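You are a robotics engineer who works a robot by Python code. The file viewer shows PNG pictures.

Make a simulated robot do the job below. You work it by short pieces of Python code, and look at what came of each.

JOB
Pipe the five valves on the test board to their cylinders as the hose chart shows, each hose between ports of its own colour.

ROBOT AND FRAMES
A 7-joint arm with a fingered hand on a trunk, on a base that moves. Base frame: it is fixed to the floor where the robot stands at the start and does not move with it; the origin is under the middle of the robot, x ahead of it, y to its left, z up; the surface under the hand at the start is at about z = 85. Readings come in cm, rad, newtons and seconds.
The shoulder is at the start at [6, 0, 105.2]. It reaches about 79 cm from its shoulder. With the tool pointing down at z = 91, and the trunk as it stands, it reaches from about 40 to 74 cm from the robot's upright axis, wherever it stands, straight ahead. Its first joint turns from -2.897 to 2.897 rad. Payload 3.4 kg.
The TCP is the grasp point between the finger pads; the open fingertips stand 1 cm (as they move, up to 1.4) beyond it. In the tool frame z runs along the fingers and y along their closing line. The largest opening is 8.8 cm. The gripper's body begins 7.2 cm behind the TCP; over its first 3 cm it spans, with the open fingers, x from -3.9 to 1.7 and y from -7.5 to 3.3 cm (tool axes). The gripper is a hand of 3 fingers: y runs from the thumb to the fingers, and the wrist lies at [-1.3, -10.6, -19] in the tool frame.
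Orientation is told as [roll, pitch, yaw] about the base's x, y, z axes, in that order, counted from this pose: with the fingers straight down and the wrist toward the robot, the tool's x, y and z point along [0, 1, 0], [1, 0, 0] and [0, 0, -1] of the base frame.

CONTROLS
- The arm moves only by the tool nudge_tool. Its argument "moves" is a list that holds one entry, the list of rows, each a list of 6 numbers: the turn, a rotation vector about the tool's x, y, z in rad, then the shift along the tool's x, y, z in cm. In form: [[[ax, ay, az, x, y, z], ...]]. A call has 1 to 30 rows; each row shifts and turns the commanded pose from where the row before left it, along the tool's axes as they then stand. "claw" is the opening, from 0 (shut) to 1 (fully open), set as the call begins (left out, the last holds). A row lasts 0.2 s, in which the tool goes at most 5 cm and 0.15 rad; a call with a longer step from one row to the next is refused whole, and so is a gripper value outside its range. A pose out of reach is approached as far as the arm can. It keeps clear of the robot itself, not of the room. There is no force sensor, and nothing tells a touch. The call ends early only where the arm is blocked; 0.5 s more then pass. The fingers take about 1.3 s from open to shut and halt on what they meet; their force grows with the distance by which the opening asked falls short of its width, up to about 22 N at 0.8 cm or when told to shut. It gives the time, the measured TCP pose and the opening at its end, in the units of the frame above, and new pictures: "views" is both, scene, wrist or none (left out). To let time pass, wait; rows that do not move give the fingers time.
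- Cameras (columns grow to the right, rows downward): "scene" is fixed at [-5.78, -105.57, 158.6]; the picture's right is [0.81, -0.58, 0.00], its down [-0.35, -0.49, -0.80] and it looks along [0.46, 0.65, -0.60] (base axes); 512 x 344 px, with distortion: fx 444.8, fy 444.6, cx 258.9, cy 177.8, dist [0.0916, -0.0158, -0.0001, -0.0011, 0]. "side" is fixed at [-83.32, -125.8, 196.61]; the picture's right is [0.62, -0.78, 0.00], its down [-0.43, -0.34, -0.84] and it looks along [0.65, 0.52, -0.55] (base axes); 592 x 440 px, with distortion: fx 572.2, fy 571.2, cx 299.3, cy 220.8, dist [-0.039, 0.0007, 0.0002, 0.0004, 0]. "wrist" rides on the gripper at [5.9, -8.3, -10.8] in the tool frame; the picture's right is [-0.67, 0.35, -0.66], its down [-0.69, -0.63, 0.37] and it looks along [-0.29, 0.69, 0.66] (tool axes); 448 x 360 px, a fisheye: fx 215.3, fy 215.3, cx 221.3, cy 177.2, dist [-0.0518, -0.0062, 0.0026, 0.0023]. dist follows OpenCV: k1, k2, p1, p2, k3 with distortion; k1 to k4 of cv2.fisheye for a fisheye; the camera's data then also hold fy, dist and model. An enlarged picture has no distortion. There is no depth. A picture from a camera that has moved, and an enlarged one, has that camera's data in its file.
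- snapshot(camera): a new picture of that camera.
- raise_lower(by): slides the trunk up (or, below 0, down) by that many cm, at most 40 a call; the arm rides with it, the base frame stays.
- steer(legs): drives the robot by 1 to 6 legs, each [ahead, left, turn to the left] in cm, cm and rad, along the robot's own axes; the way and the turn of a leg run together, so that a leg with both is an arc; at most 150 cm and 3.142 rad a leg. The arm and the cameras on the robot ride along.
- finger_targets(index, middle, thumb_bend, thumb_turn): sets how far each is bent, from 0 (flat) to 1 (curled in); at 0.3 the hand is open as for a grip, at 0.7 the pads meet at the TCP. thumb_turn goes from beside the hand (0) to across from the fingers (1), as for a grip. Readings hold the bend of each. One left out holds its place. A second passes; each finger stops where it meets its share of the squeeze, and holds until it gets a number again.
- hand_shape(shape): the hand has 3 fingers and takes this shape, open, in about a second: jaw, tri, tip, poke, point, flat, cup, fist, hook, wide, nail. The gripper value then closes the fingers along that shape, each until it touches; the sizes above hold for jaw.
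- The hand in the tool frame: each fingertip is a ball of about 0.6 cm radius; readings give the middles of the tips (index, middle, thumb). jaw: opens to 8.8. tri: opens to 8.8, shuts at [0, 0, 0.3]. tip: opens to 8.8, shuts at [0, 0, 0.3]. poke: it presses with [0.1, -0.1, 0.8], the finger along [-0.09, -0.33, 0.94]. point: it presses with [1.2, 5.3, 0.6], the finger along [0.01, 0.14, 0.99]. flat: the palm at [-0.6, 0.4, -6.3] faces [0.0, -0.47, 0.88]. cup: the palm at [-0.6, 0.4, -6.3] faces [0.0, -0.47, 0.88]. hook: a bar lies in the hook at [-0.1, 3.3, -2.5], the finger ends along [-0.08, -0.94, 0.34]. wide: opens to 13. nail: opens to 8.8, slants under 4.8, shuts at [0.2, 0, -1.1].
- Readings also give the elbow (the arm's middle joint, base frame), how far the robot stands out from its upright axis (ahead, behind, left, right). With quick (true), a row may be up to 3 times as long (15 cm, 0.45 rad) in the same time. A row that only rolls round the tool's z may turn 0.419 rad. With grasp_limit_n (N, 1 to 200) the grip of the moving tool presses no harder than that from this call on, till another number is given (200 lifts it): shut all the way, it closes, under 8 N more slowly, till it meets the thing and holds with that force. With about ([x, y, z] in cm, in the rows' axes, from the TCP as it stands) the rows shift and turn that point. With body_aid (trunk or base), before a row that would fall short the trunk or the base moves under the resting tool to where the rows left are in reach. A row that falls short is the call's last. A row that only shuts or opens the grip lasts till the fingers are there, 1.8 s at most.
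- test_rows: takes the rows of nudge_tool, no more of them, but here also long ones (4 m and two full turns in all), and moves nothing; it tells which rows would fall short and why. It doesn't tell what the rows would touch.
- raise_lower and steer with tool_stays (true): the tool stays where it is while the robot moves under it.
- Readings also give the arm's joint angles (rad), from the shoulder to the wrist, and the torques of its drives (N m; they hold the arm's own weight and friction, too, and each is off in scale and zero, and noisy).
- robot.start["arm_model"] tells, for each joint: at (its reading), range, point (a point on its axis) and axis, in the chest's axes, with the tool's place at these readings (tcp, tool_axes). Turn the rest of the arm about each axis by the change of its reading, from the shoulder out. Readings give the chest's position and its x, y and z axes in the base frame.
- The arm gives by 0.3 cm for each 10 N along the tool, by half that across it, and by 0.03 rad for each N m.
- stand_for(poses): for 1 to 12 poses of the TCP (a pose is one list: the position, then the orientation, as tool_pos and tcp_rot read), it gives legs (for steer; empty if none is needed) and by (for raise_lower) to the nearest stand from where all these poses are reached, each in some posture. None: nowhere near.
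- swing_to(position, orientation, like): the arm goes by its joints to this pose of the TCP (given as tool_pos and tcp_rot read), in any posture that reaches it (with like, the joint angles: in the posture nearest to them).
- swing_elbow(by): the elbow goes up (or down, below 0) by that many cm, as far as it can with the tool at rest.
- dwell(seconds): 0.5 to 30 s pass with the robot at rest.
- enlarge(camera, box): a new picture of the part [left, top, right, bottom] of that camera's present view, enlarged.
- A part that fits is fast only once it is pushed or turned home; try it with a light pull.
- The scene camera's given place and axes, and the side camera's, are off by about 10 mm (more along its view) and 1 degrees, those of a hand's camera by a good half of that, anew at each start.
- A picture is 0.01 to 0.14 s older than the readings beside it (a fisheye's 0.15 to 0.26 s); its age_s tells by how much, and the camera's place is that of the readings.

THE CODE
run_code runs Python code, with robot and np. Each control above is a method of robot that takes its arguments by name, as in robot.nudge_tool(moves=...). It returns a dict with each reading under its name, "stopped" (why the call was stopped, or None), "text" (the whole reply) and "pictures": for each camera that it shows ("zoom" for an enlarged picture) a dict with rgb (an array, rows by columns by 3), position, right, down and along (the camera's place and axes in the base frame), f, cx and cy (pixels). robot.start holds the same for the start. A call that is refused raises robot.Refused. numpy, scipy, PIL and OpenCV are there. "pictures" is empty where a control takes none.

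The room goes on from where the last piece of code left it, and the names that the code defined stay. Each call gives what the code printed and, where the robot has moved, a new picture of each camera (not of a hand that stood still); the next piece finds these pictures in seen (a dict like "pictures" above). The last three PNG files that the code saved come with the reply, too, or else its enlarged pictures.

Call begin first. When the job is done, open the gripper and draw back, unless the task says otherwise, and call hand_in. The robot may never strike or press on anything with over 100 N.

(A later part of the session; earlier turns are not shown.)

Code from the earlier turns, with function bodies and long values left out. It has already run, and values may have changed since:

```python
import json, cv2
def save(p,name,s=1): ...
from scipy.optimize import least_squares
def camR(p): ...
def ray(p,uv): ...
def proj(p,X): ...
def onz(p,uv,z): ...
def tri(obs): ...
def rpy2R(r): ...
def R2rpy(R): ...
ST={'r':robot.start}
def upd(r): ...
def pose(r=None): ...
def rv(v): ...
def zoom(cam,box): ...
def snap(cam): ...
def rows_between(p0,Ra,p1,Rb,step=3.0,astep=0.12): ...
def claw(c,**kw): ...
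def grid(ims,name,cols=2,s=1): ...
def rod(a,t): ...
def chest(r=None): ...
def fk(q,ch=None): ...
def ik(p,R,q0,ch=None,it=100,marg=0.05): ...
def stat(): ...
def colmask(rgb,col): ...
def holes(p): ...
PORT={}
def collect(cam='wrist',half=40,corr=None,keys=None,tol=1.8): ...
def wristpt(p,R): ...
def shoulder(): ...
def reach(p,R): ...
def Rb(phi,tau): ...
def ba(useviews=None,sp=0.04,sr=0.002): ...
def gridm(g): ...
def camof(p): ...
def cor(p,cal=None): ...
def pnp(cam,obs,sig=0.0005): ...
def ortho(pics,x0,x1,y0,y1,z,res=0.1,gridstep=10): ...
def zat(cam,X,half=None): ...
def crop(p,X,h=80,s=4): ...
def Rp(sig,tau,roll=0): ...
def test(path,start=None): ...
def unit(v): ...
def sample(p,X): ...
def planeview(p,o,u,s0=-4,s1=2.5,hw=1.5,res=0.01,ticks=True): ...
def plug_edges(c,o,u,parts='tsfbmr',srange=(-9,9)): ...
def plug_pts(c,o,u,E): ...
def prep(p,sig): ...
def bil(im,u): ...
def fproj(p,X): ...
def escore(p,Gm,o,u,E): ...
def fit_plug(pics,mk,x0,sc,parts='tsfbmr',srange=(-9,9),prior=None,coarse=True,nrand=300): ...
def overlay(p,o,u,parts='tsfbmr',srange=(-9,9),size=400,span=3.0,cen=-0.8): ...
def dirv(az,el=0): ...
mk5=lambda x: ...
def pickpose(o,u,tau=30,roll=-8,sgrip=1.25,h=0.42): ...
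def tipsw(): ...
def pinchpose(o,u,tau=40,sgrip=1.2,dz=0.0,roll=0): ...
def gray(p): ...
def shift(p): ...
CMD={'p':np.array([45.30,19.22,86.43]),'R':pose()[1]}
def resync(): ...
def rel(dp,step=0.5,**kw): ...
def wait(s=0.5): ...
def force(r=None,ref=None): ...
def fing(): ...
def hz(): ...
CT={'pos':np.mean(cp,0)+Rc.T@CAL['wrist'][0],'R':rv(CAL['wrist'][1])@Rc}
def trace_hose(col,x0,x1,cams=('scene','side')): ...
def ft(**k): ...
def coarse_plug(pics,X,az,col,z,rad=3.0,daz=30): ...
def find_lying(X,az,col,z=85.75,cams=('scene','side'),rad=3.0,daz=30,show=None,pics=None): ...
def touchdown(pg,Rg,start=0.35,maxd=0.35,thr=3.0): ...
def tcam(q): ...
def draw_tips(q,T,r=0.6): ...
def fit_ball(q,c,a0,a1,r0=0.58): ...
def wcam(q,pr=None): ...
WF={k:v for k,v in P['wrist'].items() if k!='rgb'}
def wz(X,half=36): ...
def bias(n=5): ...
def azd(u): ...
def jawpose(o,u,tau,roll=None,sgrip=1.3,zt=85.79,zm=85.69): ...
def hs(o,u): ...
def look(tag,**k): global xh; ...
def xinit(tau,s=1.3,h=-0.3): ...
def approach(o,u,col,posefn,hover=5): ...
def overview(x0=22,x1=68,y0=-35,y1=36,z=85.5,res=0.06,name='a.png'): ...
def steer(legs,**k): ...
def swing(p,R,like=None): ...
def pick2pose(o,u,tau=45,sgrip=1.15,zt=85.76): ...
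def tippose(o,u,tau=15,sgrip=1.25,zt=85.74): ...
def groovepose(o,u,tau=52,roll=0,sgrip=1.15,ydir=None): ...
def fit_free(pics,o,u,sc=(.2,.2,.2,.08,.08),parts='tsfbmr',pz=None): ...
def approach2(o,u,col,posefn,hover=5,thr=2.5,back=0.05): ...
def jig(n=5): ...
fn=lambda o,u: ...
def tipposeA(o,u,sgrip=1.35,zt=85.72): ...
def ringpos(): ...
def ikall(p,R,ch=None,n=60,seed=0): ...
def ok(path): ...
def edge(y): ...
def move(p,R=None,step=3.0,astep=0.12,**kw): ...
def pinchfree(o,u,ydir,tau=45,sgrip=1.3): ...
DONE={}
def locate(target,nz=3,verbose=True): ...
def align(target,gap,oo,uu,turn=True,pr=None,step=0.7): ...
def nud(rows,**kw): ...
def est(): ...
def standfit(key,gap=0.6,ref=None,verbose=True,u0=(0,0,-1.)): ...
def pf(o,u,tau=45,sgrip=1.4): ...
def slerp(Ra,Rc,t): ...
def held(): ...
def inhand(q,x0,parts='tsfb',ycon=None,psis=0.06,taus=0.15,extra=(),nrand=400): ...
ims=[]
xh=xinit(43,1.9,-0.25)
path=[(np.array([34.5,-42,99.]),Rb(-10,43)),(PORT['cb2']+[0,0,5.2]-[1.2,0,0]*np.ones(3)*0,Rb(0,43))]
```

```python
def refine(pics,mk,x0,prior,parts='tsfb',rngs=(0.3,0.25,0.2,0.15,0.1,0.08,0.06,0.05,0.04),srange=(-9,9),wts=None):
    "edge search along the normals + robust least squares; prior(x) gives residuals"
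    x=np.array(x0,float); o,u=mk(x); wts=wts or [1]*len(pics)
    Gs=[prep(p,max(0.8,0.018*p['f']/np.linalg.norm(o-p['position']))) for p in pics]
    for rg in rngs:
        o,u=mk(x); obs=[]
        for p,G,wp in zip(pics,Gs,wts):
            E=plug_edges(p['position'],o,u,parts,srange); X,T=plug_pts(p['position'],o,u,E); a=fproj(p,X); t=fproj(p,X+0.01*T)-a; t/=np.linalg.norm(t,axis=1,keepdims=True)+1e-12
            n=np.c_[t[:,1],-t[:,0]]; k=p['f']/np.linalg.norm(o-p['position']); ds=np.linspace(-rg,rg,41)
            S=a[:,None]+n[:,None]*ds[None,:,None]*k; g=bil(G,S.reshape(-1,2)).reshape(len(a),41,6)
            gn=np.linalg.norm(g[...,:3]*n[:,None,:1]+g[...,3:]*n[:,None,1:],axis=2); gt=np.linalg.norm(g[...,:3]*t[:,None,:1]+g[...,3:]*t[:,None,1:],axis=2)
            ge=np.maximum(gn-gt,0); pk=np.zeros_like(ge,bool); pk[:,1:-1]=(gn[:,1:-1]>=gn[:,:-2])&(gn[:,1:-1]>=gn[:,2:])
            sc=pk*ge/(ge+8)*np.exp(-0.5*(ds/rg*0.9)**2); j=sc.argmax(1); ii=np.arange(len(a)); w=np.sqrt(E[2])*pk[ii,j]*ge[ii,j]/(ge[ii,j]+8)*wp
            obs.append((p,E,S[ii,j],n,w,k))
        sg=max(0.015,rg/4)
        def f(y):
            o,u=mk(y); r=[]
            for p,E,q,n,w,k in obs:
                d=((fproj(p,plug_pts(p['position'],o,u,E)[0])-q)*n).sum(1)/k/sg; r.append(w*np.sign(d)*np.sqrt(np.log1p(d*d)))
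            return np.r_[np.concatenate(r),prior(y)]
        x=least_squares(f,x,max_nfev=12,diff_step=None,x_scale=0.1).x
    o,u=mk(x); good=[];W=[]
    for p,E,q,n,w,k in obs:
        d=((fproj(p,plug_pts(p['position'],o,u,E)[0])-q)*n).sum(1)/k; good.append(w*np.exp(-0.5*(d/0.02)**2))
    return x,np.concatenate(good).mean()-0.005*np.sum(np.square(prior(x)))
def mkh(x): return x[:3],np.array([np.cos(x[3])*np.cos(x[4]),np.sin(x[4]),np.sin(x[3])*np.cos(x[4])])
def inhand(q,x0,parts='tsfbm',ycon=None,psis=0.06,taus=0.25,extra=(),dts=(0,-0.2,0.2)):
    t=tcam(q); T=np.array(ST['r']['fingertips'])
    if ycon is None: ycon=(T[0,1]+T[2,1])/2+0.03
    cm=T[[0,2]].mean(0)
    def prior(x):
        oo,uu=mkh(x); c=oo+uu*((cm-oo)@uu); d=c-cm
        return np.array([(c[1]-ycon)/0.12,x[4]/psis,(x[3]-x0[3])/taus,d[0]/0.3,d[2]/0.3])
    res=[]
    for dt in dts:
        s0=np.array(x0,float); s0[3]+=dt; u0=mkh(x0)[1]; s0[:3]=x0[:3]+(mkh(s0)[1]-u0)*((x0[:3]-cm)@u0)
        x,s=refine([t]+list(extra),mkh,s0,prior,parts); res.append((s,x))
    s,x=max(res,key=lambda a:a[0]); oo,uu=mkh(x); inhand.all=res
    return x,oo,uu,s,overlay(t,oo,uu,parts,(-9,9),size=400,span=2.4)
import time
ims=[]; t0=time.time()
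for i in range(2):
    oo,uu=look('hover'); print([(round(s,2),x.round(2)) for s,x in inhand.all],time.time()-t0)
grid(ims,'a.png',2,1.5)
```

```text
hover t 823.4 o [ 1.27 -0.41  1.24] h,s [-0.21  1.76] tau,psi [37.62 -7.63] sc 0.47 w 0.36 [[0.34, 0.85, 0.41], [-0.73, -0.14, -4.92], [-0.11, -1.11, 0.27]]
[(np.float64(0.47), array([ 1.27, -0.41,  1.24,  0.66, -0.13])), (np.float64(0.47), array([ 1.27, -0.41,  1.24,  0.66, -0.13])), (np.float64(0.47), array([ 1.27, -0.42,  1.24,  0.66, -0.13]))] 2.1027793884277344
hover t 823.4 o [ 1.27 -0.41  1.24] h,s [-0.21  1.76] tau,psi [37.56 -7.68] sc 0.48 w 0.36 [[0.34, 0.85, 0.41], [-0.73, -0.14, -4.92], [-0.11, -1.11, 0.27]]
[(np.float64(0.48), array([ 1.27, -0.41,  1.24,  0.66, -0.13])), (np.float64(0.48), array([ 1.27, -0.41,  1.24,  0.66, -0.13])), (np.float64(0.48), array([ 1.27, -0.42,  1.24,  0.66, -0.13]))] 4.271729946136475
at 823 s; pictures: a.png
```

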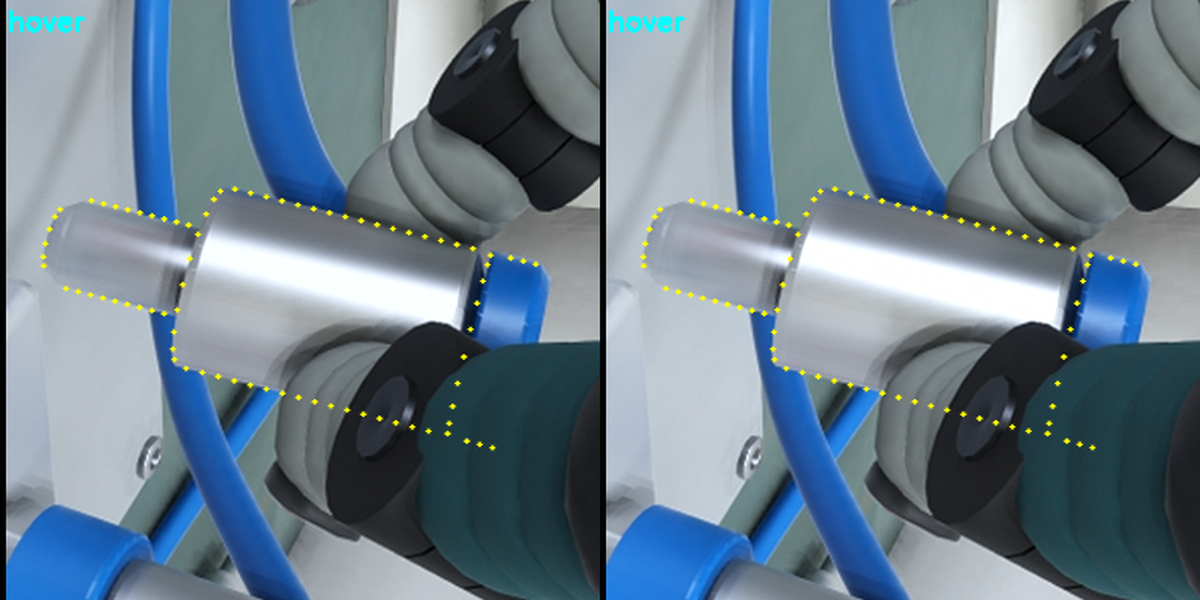

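```python
def local(cam,X):
    "zoom of a fixed camera, shifted so that the port holes in it match the map"
    z=zat(cam,X); sh=[]
    for col,uv,e in holes(z):
        d=ray(z,uv); c={k:(lambda v:v-d*(v@d))(PORT[k]-z['position']) for k in PORT if k[1]==col and k not in DONE}
        k=min(c,key=lambda k:np.linalg.norm(c[k]))
        if np.linalg.norm(c[k])<0.5: sh.append(c[k])
    if sh: z['position']=z['position']+np.mean(sh,0)
    return z,len(sh)
def totool(z,p,R):
    t=dict(z); t.pop('_R',None); t['position']=R.T@(z['position']-p)
    for k in ('right','down','along'): t[k]=R.T@np.array(z[k])
    return t
align('cb2',0.9,oo,uu); wait(); ims=[]
oo,uu=look('a',psis=0.12); pr=locate('cb2'); p,R,_=pr
print('tip-port',p+R@(oo+1.2*uu)-PORT['cb2'],R@uu)
for cam in ('scene','side'):
    z,n=local(cam,PORT['cb2']+[0,0,1.5]); print(cam,n); ims.append(overlay(z,p+R@oo,R@uu,size=400))
grid(ims,'a.png',3)
```

```text
locate ['cb2', 'cb1', 'cb3', 'cr2'] d [ 0.25  0.08 -0.02] rot mrad [ 0.76  0.56 -0.45] res 0.2
  tip-port [ 0.19 -0.54  2.22] axis [-0.09 -0.13 -0.99]
a t 825.0 o [ 1.27 -0.42  1.35] h,s [-0.25  1.84] tau,psi [38.91 -9.28] sc 0.44 w 0.36 [[0.34, 0.85, 0.41], [-0.73, -0.14, -4.92], [-0.11, -1.11, 0.27]]
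  locate ['cb2', 'cb3', 'cr2', 'cr3'] d [ 0.21  0.09 -0.05] rot mrad [-1.6   0.41 -0.08] res 0.4
tip-port [ 0.06 -0.03  0.81] [ 0.02 -0.03 -1.  ]
scene 2
side 8
at 825 s; pictures: scene, wrist, side, a.png
```

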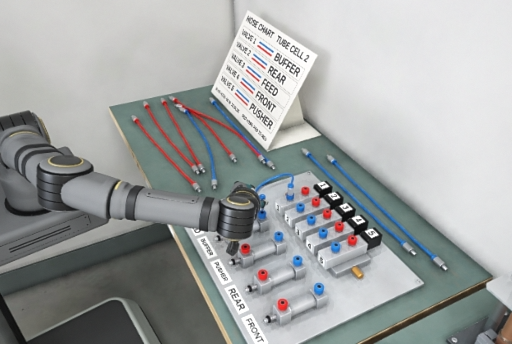

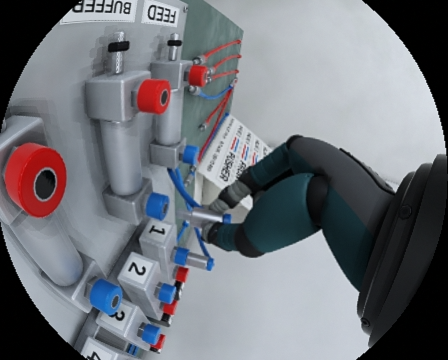

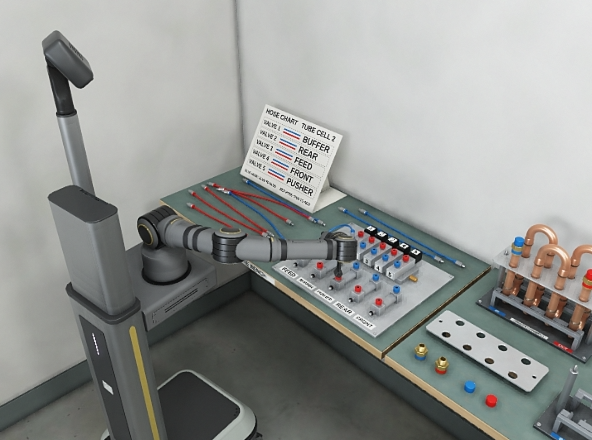

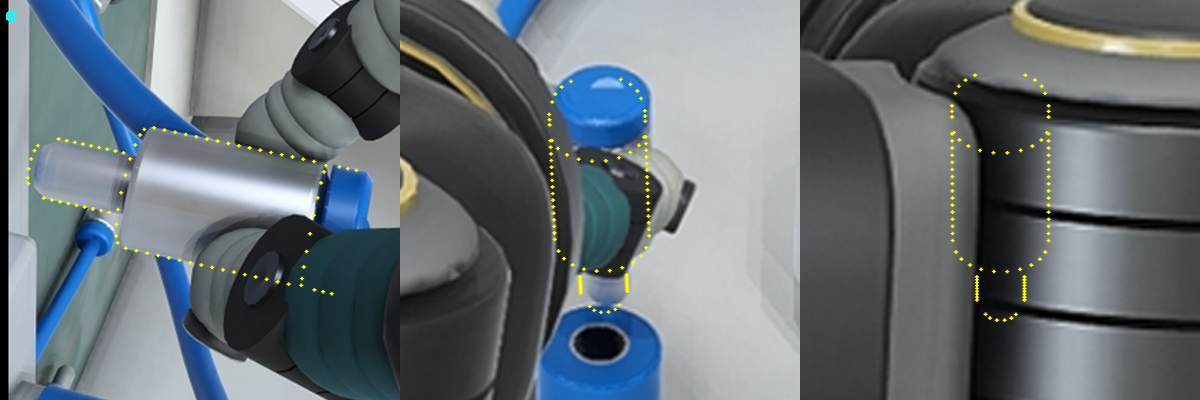

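```python
def both(target,tag,usescene=True):
    global xh
    pr=locate(target,verbose=False); p,R,_=pr; ex=[]
    if usescene:
        z,n=local('scene',PORT[target]+[0,0,1.5])
        if n: ex=[totool(z,p,R)]
    xh,oo,uu,s,im=inhand(hz(),xh,parts='tsfbmr',psis=0.12,extra=ex,dts=(0,))
    cv2.putText(im,tag,(5,20),0,0.6,(0,255,255),2); ims.append(im)
    if ex: ims.append(overlay(ex[0],oo,uu,size=400))
    print(tag,'o',oo,'tau,psi',np.degrees(xh[3:]),'sc %.2f'%s,'tip-port',p+R@(oo+1.2*uu)-PORT[target],'axis',R@uu,'n',pr[2])
    return oo,uu,pr
ims=[]
oo,uu,pr=both('cb2','a')
align('cb2',0.25,oo,uu,pr=pr); wait()
oo,uu,pr=both('cb2','b')
grid(ims,'a.png',4)
```

```text
a o [ 1.2  -0.39  1.33] tau,psi [ 36.12 -11.1 ] sc 0.33 tip-port [ 0.03 -0.05  0.89] axis [-0.03 -0.06 -1.  ] n 4
  tip-port [ 0.03 -0.05  0.89] axis [-0.03 -0.06 -1.  ]
b o [ 1.21 -0.42  1.29] tau,psi [ 35.28 -11.61] sc 0.34 tip-port [-0.04 -0.1   0.25] axis [-0.01 -0.01 -1.  ] n 4
at 827 s; pictures: scene, wrist, side, a.png
```

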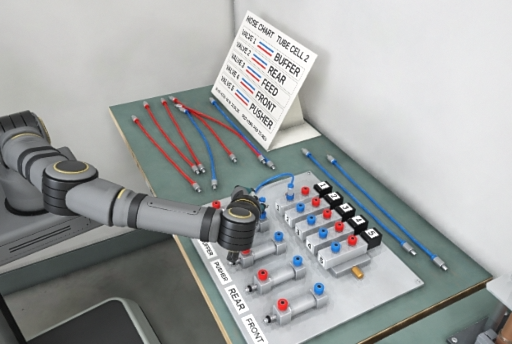

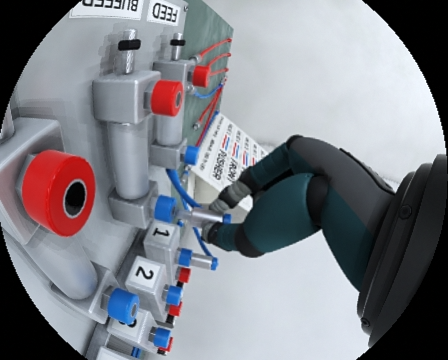

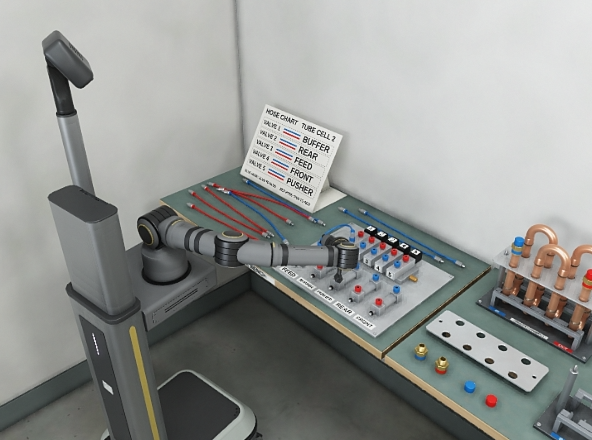

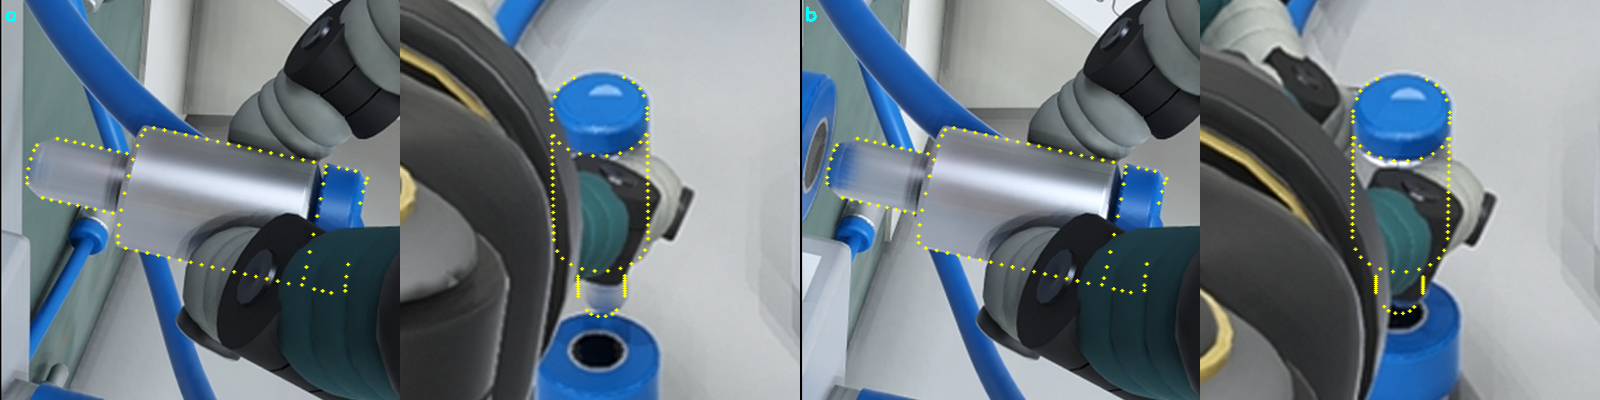

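```python
p,R=pose(); print('cam',p+R@CT['pos'],PORT['cr3'])
ims=[]
r0=rel([0.05,0.11,-0.05]); 
for i in range(6):
    r=rel([0,0,-0.15]); F=force(r,r0); print(i,F.round(1),r['tool_pos'],r['width'])
    if i in (1,3): ims.append(wz(PORT['cb2']+[0,0,1.5]))
    if F[2]>5 and i>=2: break
ims.append(wz(PORT['cb2']+[0,0,1.5]))
x,im=standfit('cb2',0.7); ims.append(im)
grid(ims,'a.png',4)
```

```text
cam [ 25.13 -53.5   93.67] [ 28.77 -51.43  90.46]
0 [-0.3 -0.2  0.4] [37.34, -44.72, 93.43] 0.36
1 [ 0.2 -0.   1. ] [37.24, -44.85, 93.45] 0.35
2 [-0.5 -0.1  5.6] [37.22, -44.68, 93.38] 0.35
  gap 0.65 lean(deg) x 1.4 y 1.3 off [-0.01  0.02] score 0.26
at 829 s; pictures: scene, wrist, side, a.png
```

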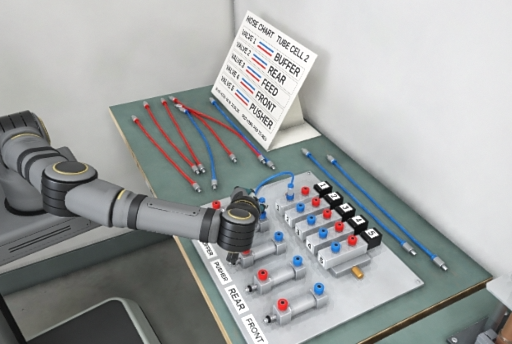

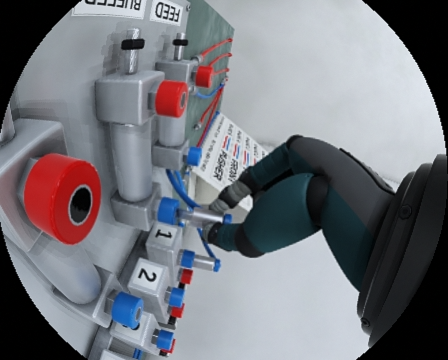

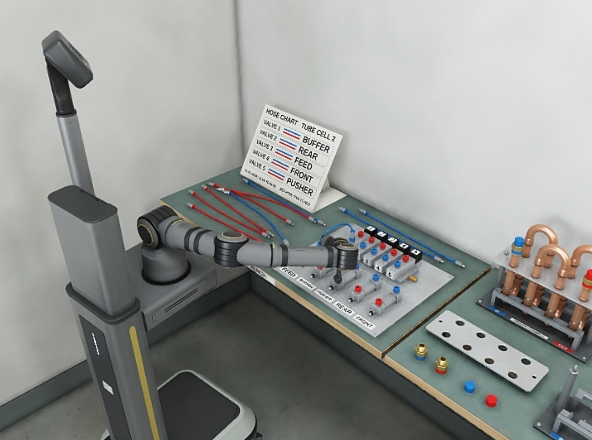

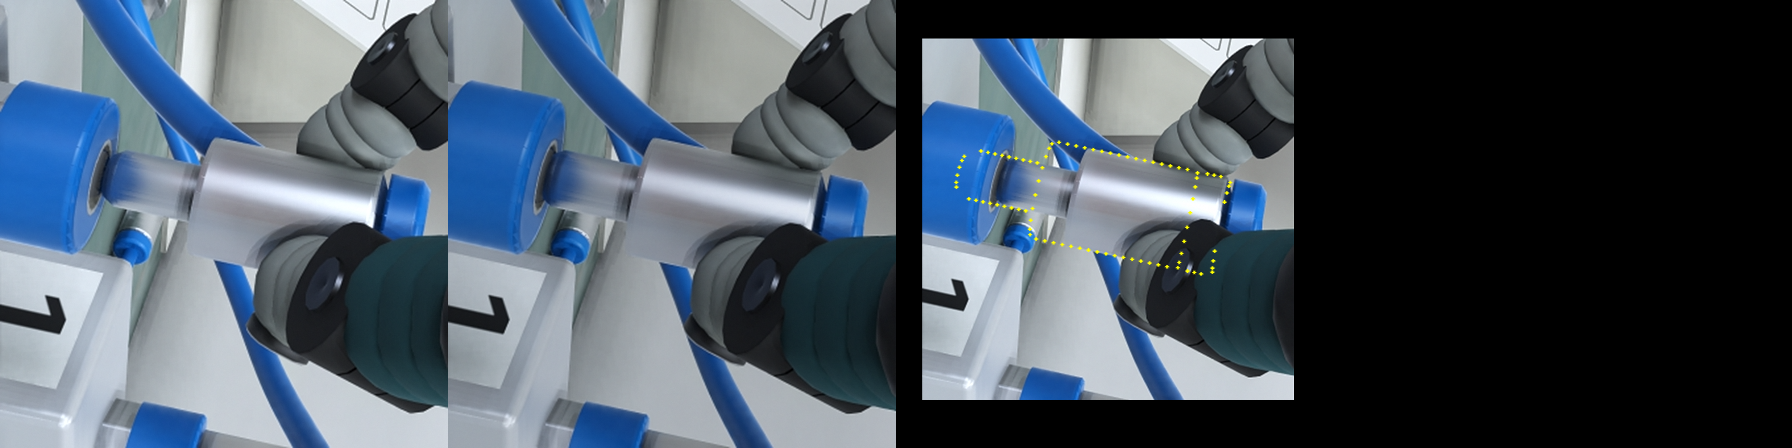

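```python
p,R=pose(); c=p+R@CT['pos']; print(c,CMD['p'],p); stat()
grid([zat('scene',c+[0,0,-1]),zat('side',c+[0,0,-1])],'a.png',2,1.5)
```

```text
[ 25.11 -53.19  93.32] [ 37.24 -44.7   93.24] [ 37.22 -44.68  93.38]
t 828.5 p [37.22, -44.68, 93.38] rot [-0.944, -0.196, 1.581] w 0.35 q [1.566, 1.47, 1.29, 0.862, -0.086, 1.515, -2.714] el [2.43, -34.33, 106.79] base [-6.87, -8.05, -0.005] tr [-52.4, 6.6]
at 829 s; pictures: a.png
```

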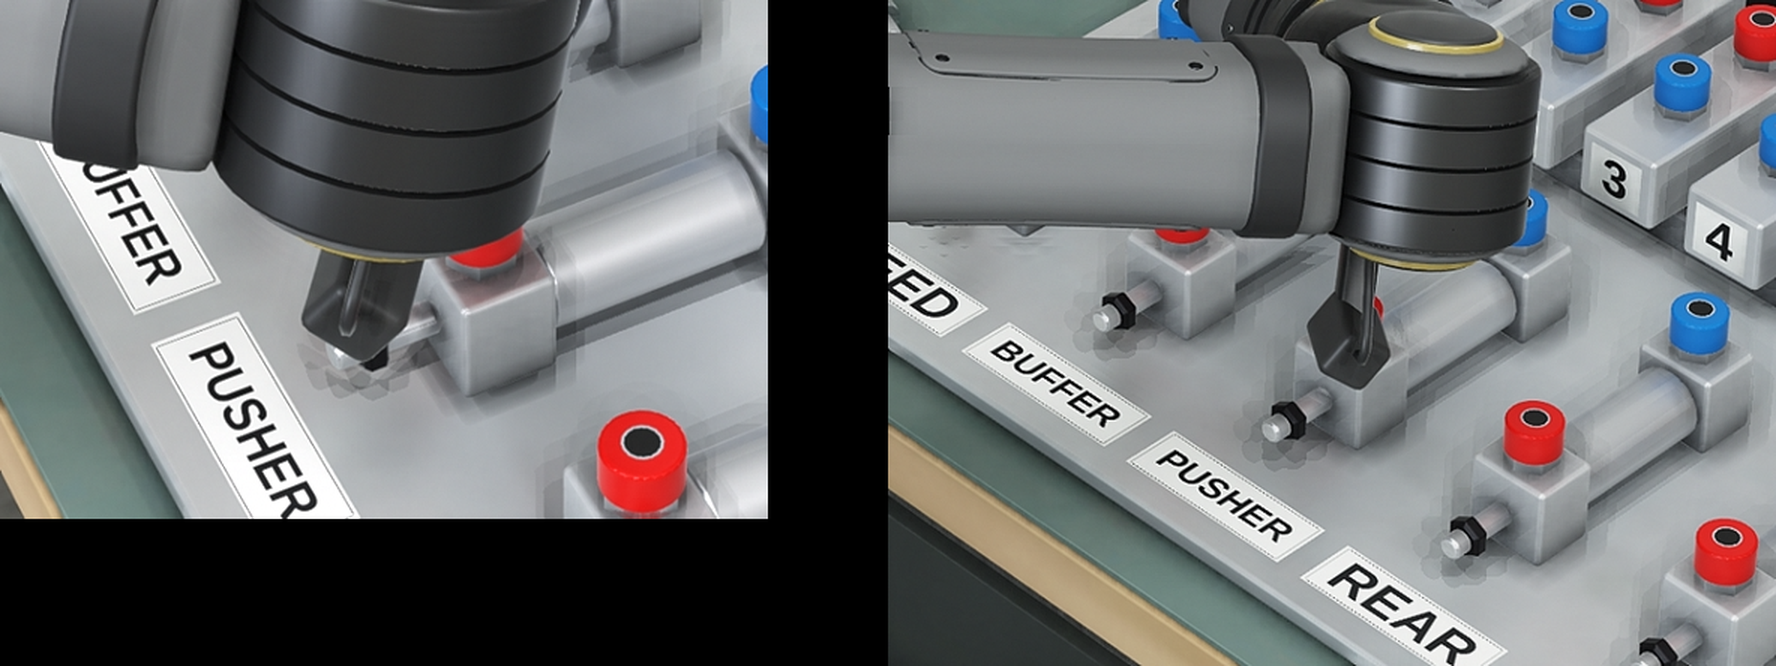

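```python
DONE.pop('cb2',None); ims=[]
oo,uu,pr=both('cb2','c')
u_=proj(wcam(WF),PORT['cb2']+[0,0,0.3]); w=wcam(zoom('wrist',[u_[0]-18,u_[1]-18,u_[0]+18,u_[1]+18]),pr[:2]); im=w['rgb'].copy()
for r_ in (0.4,0.95):
  for a in np.linspace(0,6.28,24): 
    v=proj(w,PORT['cb2']+r_*np.array([np.cos(a),np.sin(a),0])); cv2.circle(im,(int(v[0]),int(v[1])),1,(255,255,0),-1)
ims.append(im); ims.append(zat('scene',PORT['cb2']+[0,0,1],14))
grid(ims,'a.png',2,1.4)
```

```text
c o [ 1.14 -0.28  1.47] tau,psi [ 39.06 -10.99] sc 0.34 tip-port [ 0.27  0.18 -0.07] axis [ 0.05  0.   -1.  ] n 3
at 829 s; pictures: a.png
```

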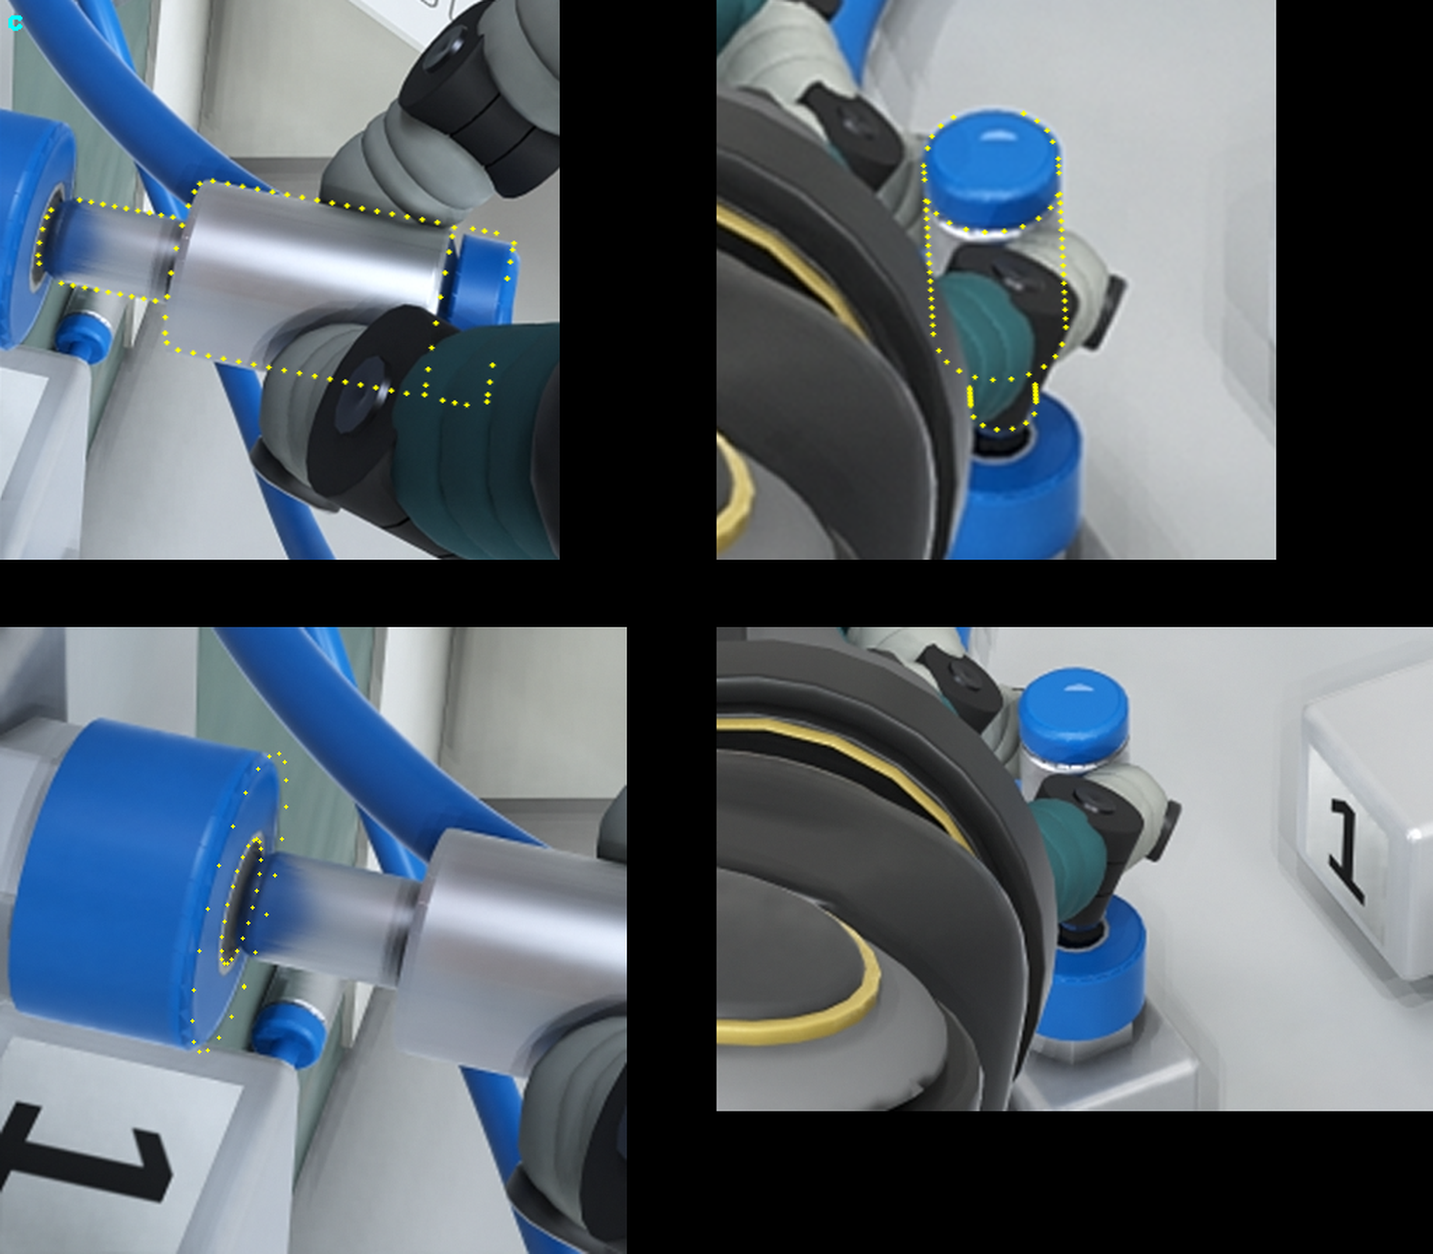

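```python
ims=[]
rel([0,0,0.35]); rel([-0.22,-0.15,0]); r0=rel([0,0,-0.1])
for i in range(6):
    r=rel([0,0,-0.15]); F=force(r,r0); print(i,F.round(1),r['tool_pos'],CMD['p'][2].round(2),r['width'])
    if i in (1,): ims.append(wz(PORT['cb2']+[0,0,1.5]))
    if F[2]>5 and i>=1: break
oo,uu,pr=both('cb2','d')
grid(ims,'a.png',3)
```

```text
0 [ 0.6 -0.   0.1] [37.09, -44.91, 93.32] 93.34 0.35
1 [0.5 0.1 1. ] [37.18, -44.79, 93.27] 93.19 0.35
2 [-0.1  0.3  3.7] [37.0, -44.87, 93.21] 93.04 0.35
3 [-0.1  0.6  5.3] [37.03, -44.92, 93.04] 92.89 0.35
d o [ 1.02 -0.23  1.54] tau,psi [41.03 -8.21] sc 0.30 tip-port [ 0.18  0.13 -0.27] axis [ 0.09  0.05 -0.99] n 2
at 833 s; pictures: scene, wrist, side, a.png
```

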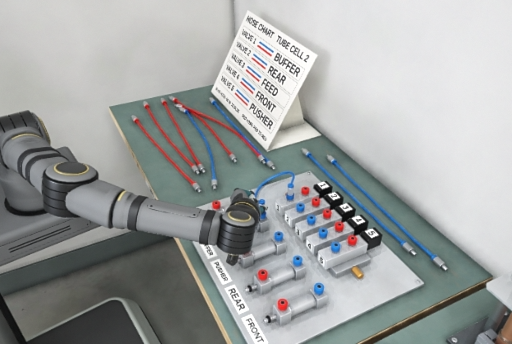

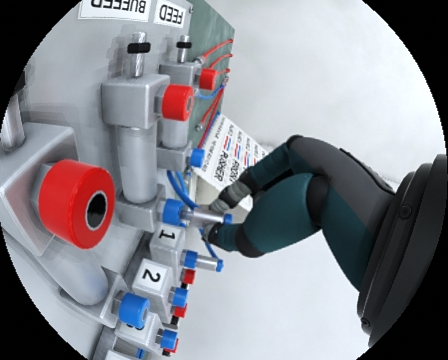

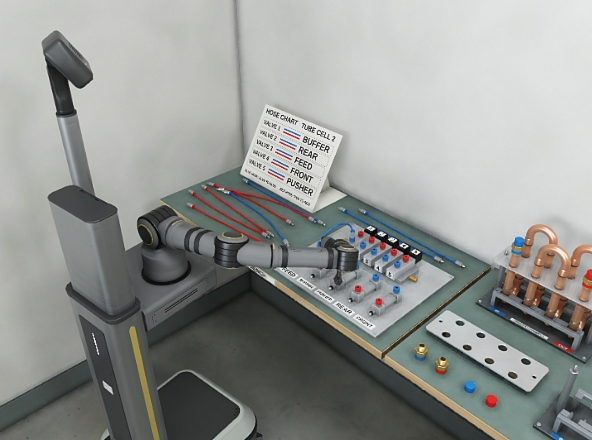

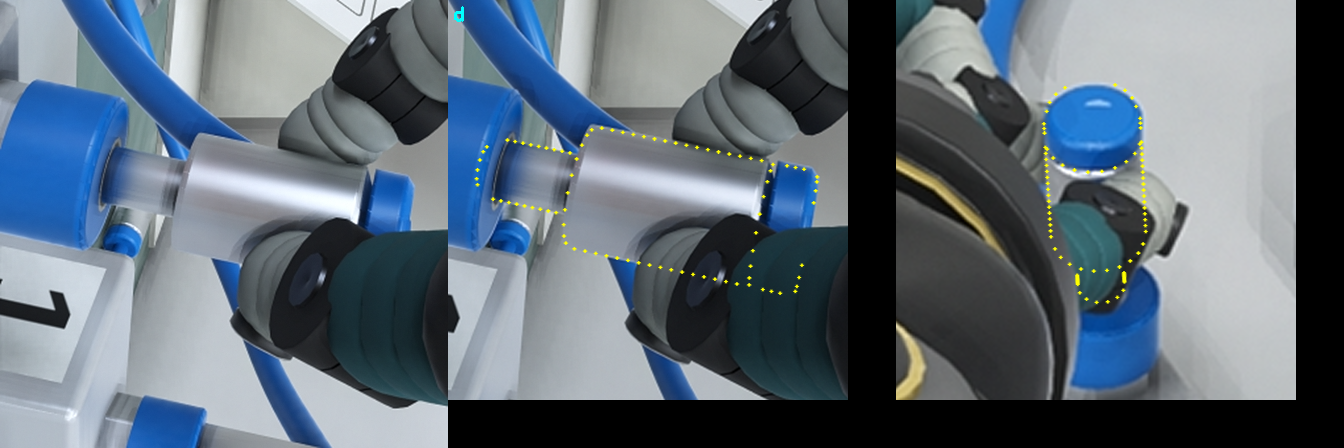

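```python
def standfit(key,gaps=(0.1,0.5,0.9),ref=None,verbose=True,pr=None,parts='sfbmr'):
    was=key in DONE; DONE[key]=1
    pr=pr or locate(ref or key,verbose=False)
    if not was: DONE.pop(key)
    P0=PORT[key]; u=proj(wcam(WF),P0+[0,0,1.6]); u=np.clip(u,36,[412,324]); w=wcam(zoom('wrist',[u[0]-36,u[1]-36,u[0]+36,u[1]+36]),pr[:2])
    def mk(x):
        u=unit(np.array([-x[1],-x[2],-1.])); return P0+np.r_[x[3:5],0]-u*x[0],u
    pri=lambda x:np.array([x[3]/0.04,x[4]/0.04,x[1]/0.12,x[2]/0.12])
    res=[refine([w],mk,[g,0,0,0,0],pri,parts,srange=(-9,max(0.01,g-0.2))) for g in np.atleast_1d(gaps)]
    x,s=max(res,key=lambda a:a[1]); o,u=mk(x)
    if verbose: print('  %s gap %.2f lean(deg) x %.1f y %.1f off'%(key,x[0],np.degrees(x[1]),np.degrees(x[2])),x[3:],'score %.2f n %d'%(s,pr[2]))
    return x,overlay(w,o,u,size=400)
def circle(amp,dz,n=6,ph=0):
    "one small horizontal circle about the present place, sinking by dz"
    pts=[np.array([amp*np.cos(ph+2*np.pi*i/n),amp*np.sin(ph+2*np.pi*i/n),-dz*(i+1)/n]) for i in range(n)]+[np.array([0,0,-dz])]
    rows=[]; last=np.zeros(3)
    for q in pts: rows.append([0,0,0]+[float(v) for v in CMD['R'].T@(q-last)]); last=q
    return nud(rows)
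ims=[]
x,im=standfit('cb2'); ims.append(im)
r=rel([0.15,0.08,0]); x,im=standfit('cb2',x[0]); ims.append(im)
for i in range(2):
    r=circle(0.15,0.15); print(force(r,r0).round(1),r['tool_pos'],r['width'],r['fingertips']); x,im=standfit('cb2',x[0]-0.1); ims.append(im)
grid(ims,'a.png',4)
```

```text
cb2 gap 0.92 lean(deg) x -4.9 y -2.7 off [-0.01  0.01] score 0.39 n 3
  cb2 gap 0.88 lean(deg) x -4.1 y -2.9 off [-0.01  0.  ] score 0.36 n 1
[-0.1  0.5  3.6] [37.28, -44.82, 92.83] 0.35 [[0.34, 0.85, 0.41], [-0.73, -0.14, -4.92], [-0.18, -1.14, 0.2]]
  cb2 gap 0.73 lean(deg) x -1.3 y -2.7 off [ 0.   -0.01] score 0.39 n 2
[-0.5  0.1  5.7] [37.17, -44.75, 92.66] 0.35 [[0.34, 0.85, 0.41], [-0.73, -0.14, -4.92], [-0.18, -1.14, 0.2]]
  cb2 gap 0.68 lean(deg) x -0.8 y -0.5 off [-0.01  0.01] score 0.37 n 1
at 837 s; pictures: scene, wrist, side, a.png
```

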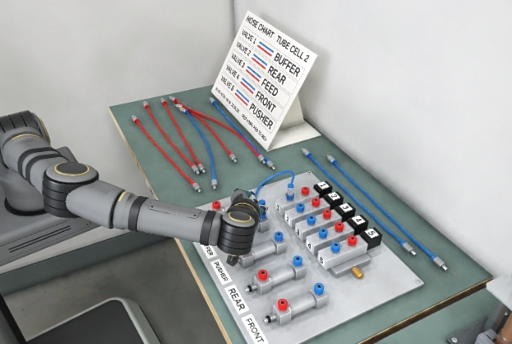

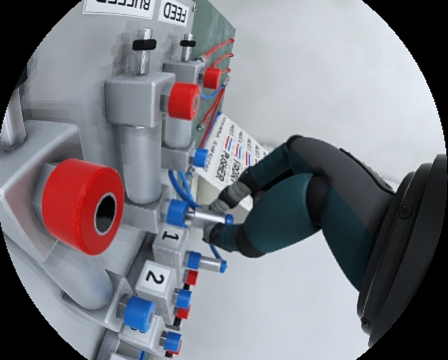

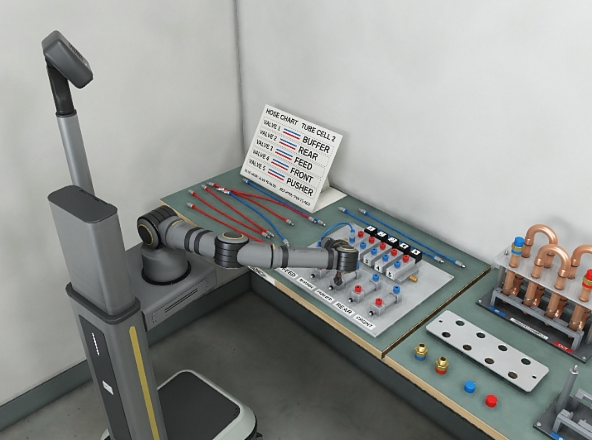

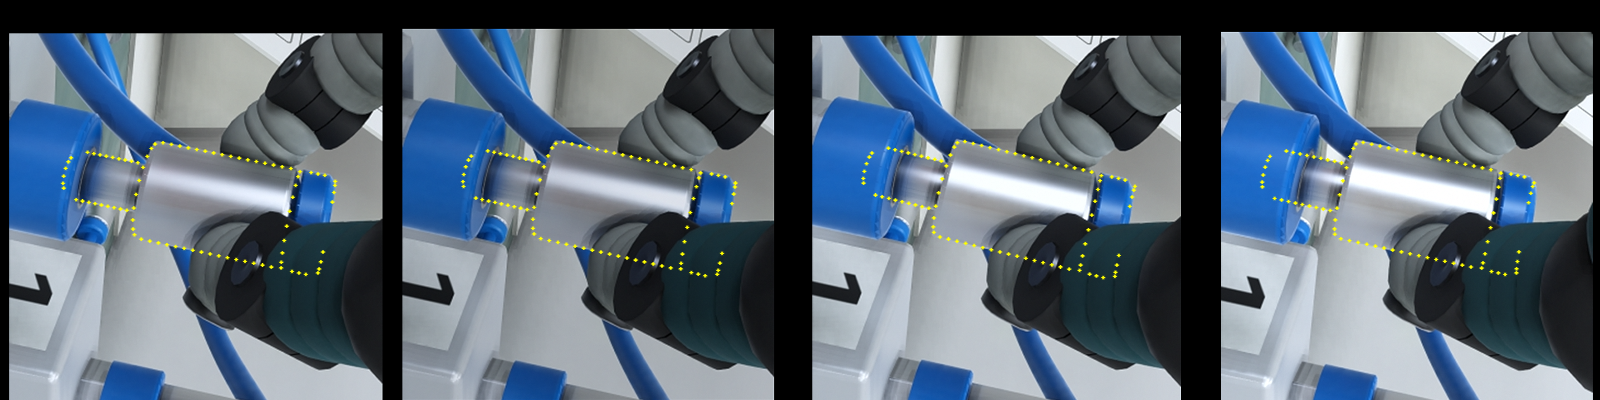

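```python
def hdir(R=None):
    R=CMD['R'] if R is None else R; return unit(np.r_[R[:2,2],0])
def letgo(back=3.0):
    claw(0.24); h=hdir(); move(CMD['p']-back*h+[0,0,0.8],step=1.0)
def press(key,R,fmax=27,nmax=9):
    h=hdir(R); top=PORT[key]+[0,0,3.4]
    path=[(top-3.5*h+[0,0,2.0],R),(top-1.0*h+[0,0,1.8],R)]
    if not ok(path+[(top+[0,0,-0.6],R)]): return None
    move(*path[0],step=1.5,astep=0.08); claw(0.0,grasp_limit_n=12); move(*path[1],step=1.5); wait()
    DONE[key]=1; pr=locate(key,verbose=False); x,im=standfit(key,pr=pr); ims.append(im)
    if x[0]>1.0: print('too shallow'); DONE.pop(key); return x
    u=unit(np.array([-x[1],-x[2],-1.])); T=PORT[key]-u*(x[0]+2.7); ti=np.array(ST['r']['fingertips'])[0]
    pn=T+[0,0,0.6+0.5]-pr[1]@ti; move(CMD['p']+pn-pr[0],step=0.7)
    ra=rel([0,0,-0.1]); rb=rel([0,0,-0.1]); r0={'joint torques':np.mean([ra['joint torques'],rb['joint torques']],0)}
    zc=CMD['p'][2]-0.3; g0=x[0]                      # height of the first touch
    rel([0,0,-0.5],step=0.25); rel(np.r_[PORT[key][:2]-T[:2],0]+0.1*h+[0,0,-0.3],step=0.2); done=0
    for i in range(nmax):
        over=(zc-CMD['p'][2])-(g0-x[0])              # how far the aim lies under the plug's top
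        r=circle(0.16,float(np.clip(0.85-over,0,0.25)),ph=i); F=force(r,r0)
        x,im=standfit(key,[max(0,x[0]-0.25),x[0]],verbose=False)
        print('  press %d over %.2f F %s gap %.2f lean %.1f %.1f'%(i,(zc-CMD['p'][2])-(g0-x[0]),F.round(0),x[0],*np.degrees(x[1:3])),r['fingertips'][0])
        if r['bad'] or F[2]>45: break
        if x[0]<0.06:
            done+=1
            if done>=2: break
        c=-np.clip(x[1:3]*3.0*0.5,-0.12,0.12)
        if x[0]>0.12 and np.linalg.norm(c)>0.05: rel(np.r_[c,0])
    ims.append(im); rel([0,0,1.0]); rel([0,0,1.2],step=1.2); wait(); x,im=standfit(key,[0,x[0]]); ims.append(im); return x
ims=[]
letgo(); x=press('cb2',Rb(-10,48)); stat()
grid(ims,'a.png',4)
```

```text
cb2 gap 0.63 lean(deg) x 0.5 y 0.3 off [-0.02 -0.02] score 0.63 n 6
  press 0 over 0.53 F [ 0.  1. 16.] gap 0.41 lean 0.5 -1.0 [0.16, 0.2, 0.3]
  press 1 over 0.48 F [ 1.  1. 13.] gap 0.11 lean 1.0 -0.9 [0.21, 0.05, 0.31]
  press 2 over 0.63 F [-2.  2. 19.] gap 0.01 lean -0.8 -0.9 [0.21, 0.05, 0.31]
  press 3 over 0.85 F [ 0.  3. 26.] gap 0.00 lean -1.5 -0.5 [0.2, -0.04, 0.27]
  cb2 gap 0.00 lean(deg) x -1.2 y -0.3 off [-0.04 -0.04] score 0.62 n 6
t 856.9 p [37.57, -45.02, 95.29] rot [-0.733, 0.001, 1.398] w 0.0 q [1.634, 1.21, 1.216, 1.129, -0.145, 1.255, -2.496] el [0.62, -33.27, 113.54] base [-6.87, -8.05, -0.005] tr [-52.4, 6.6]
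at 857 s; pictures: scene, wrist, side, a.png
```

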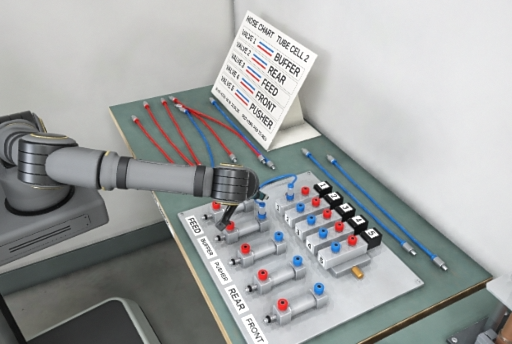

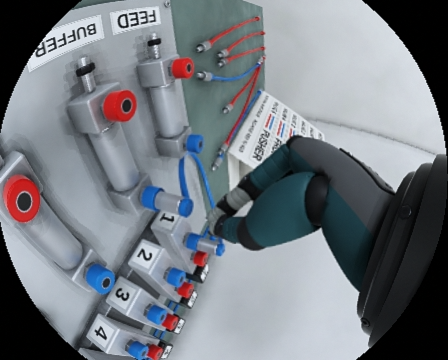

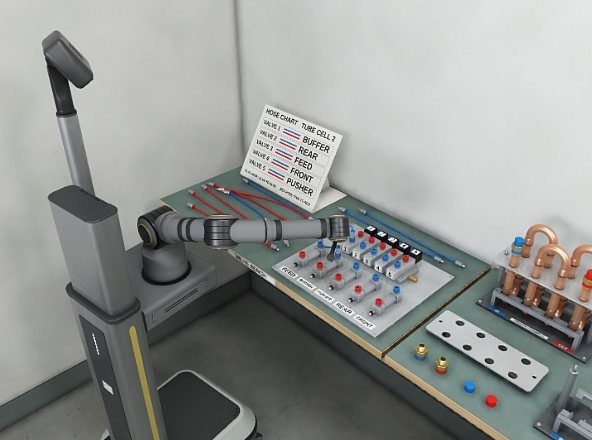

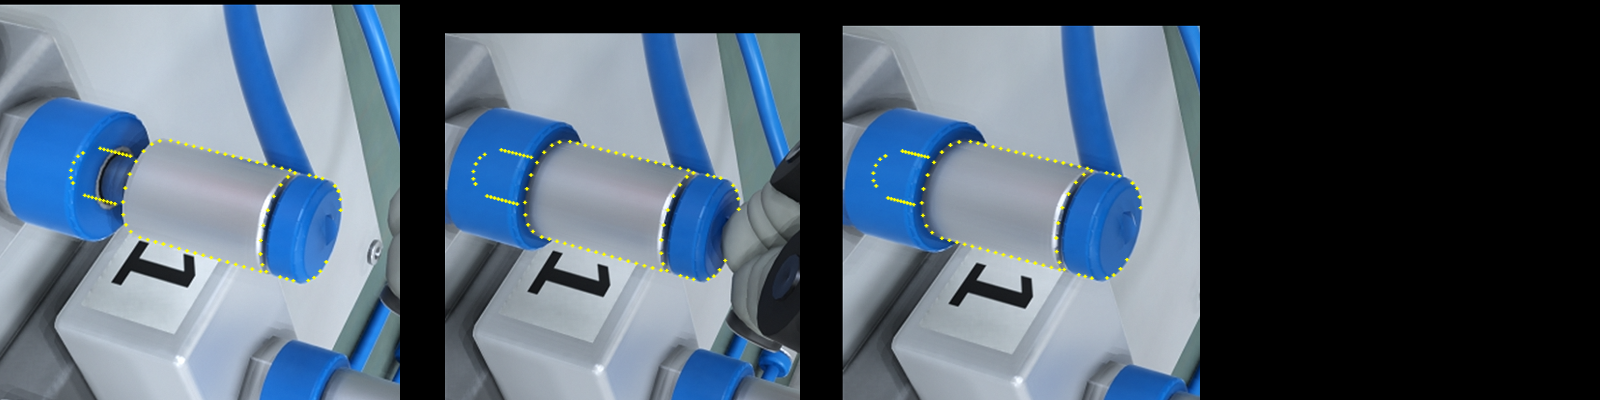

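```python
path=[(CMD['p']+[-3,2,10],CMD['R']),(np.array([36,-25,108.]),Rb(-60,55)),(np.array([38,0,104.]),Rb(-90,85))]
if ok(path):
    for p_,R_ in path: move(p_,R_,step=4,astep=0.14)
stat()
overview(14,78,-82,2,85.6,0.07)
```

```text
t 861.9 p [38.08, 0.11, 103.78] rot [-0.087, 0.005, 0.001] w 0.0 q [2.145, 0.176, 2.505, 2.091, -0.609, 0.679, 0.682] el [-0.02, -10.46, 131.23] base [-6.87, -8.05, -0.005] tr [-52.4, 6.6]
at 862 s; pictures: scene, wrist, side, a.png
```

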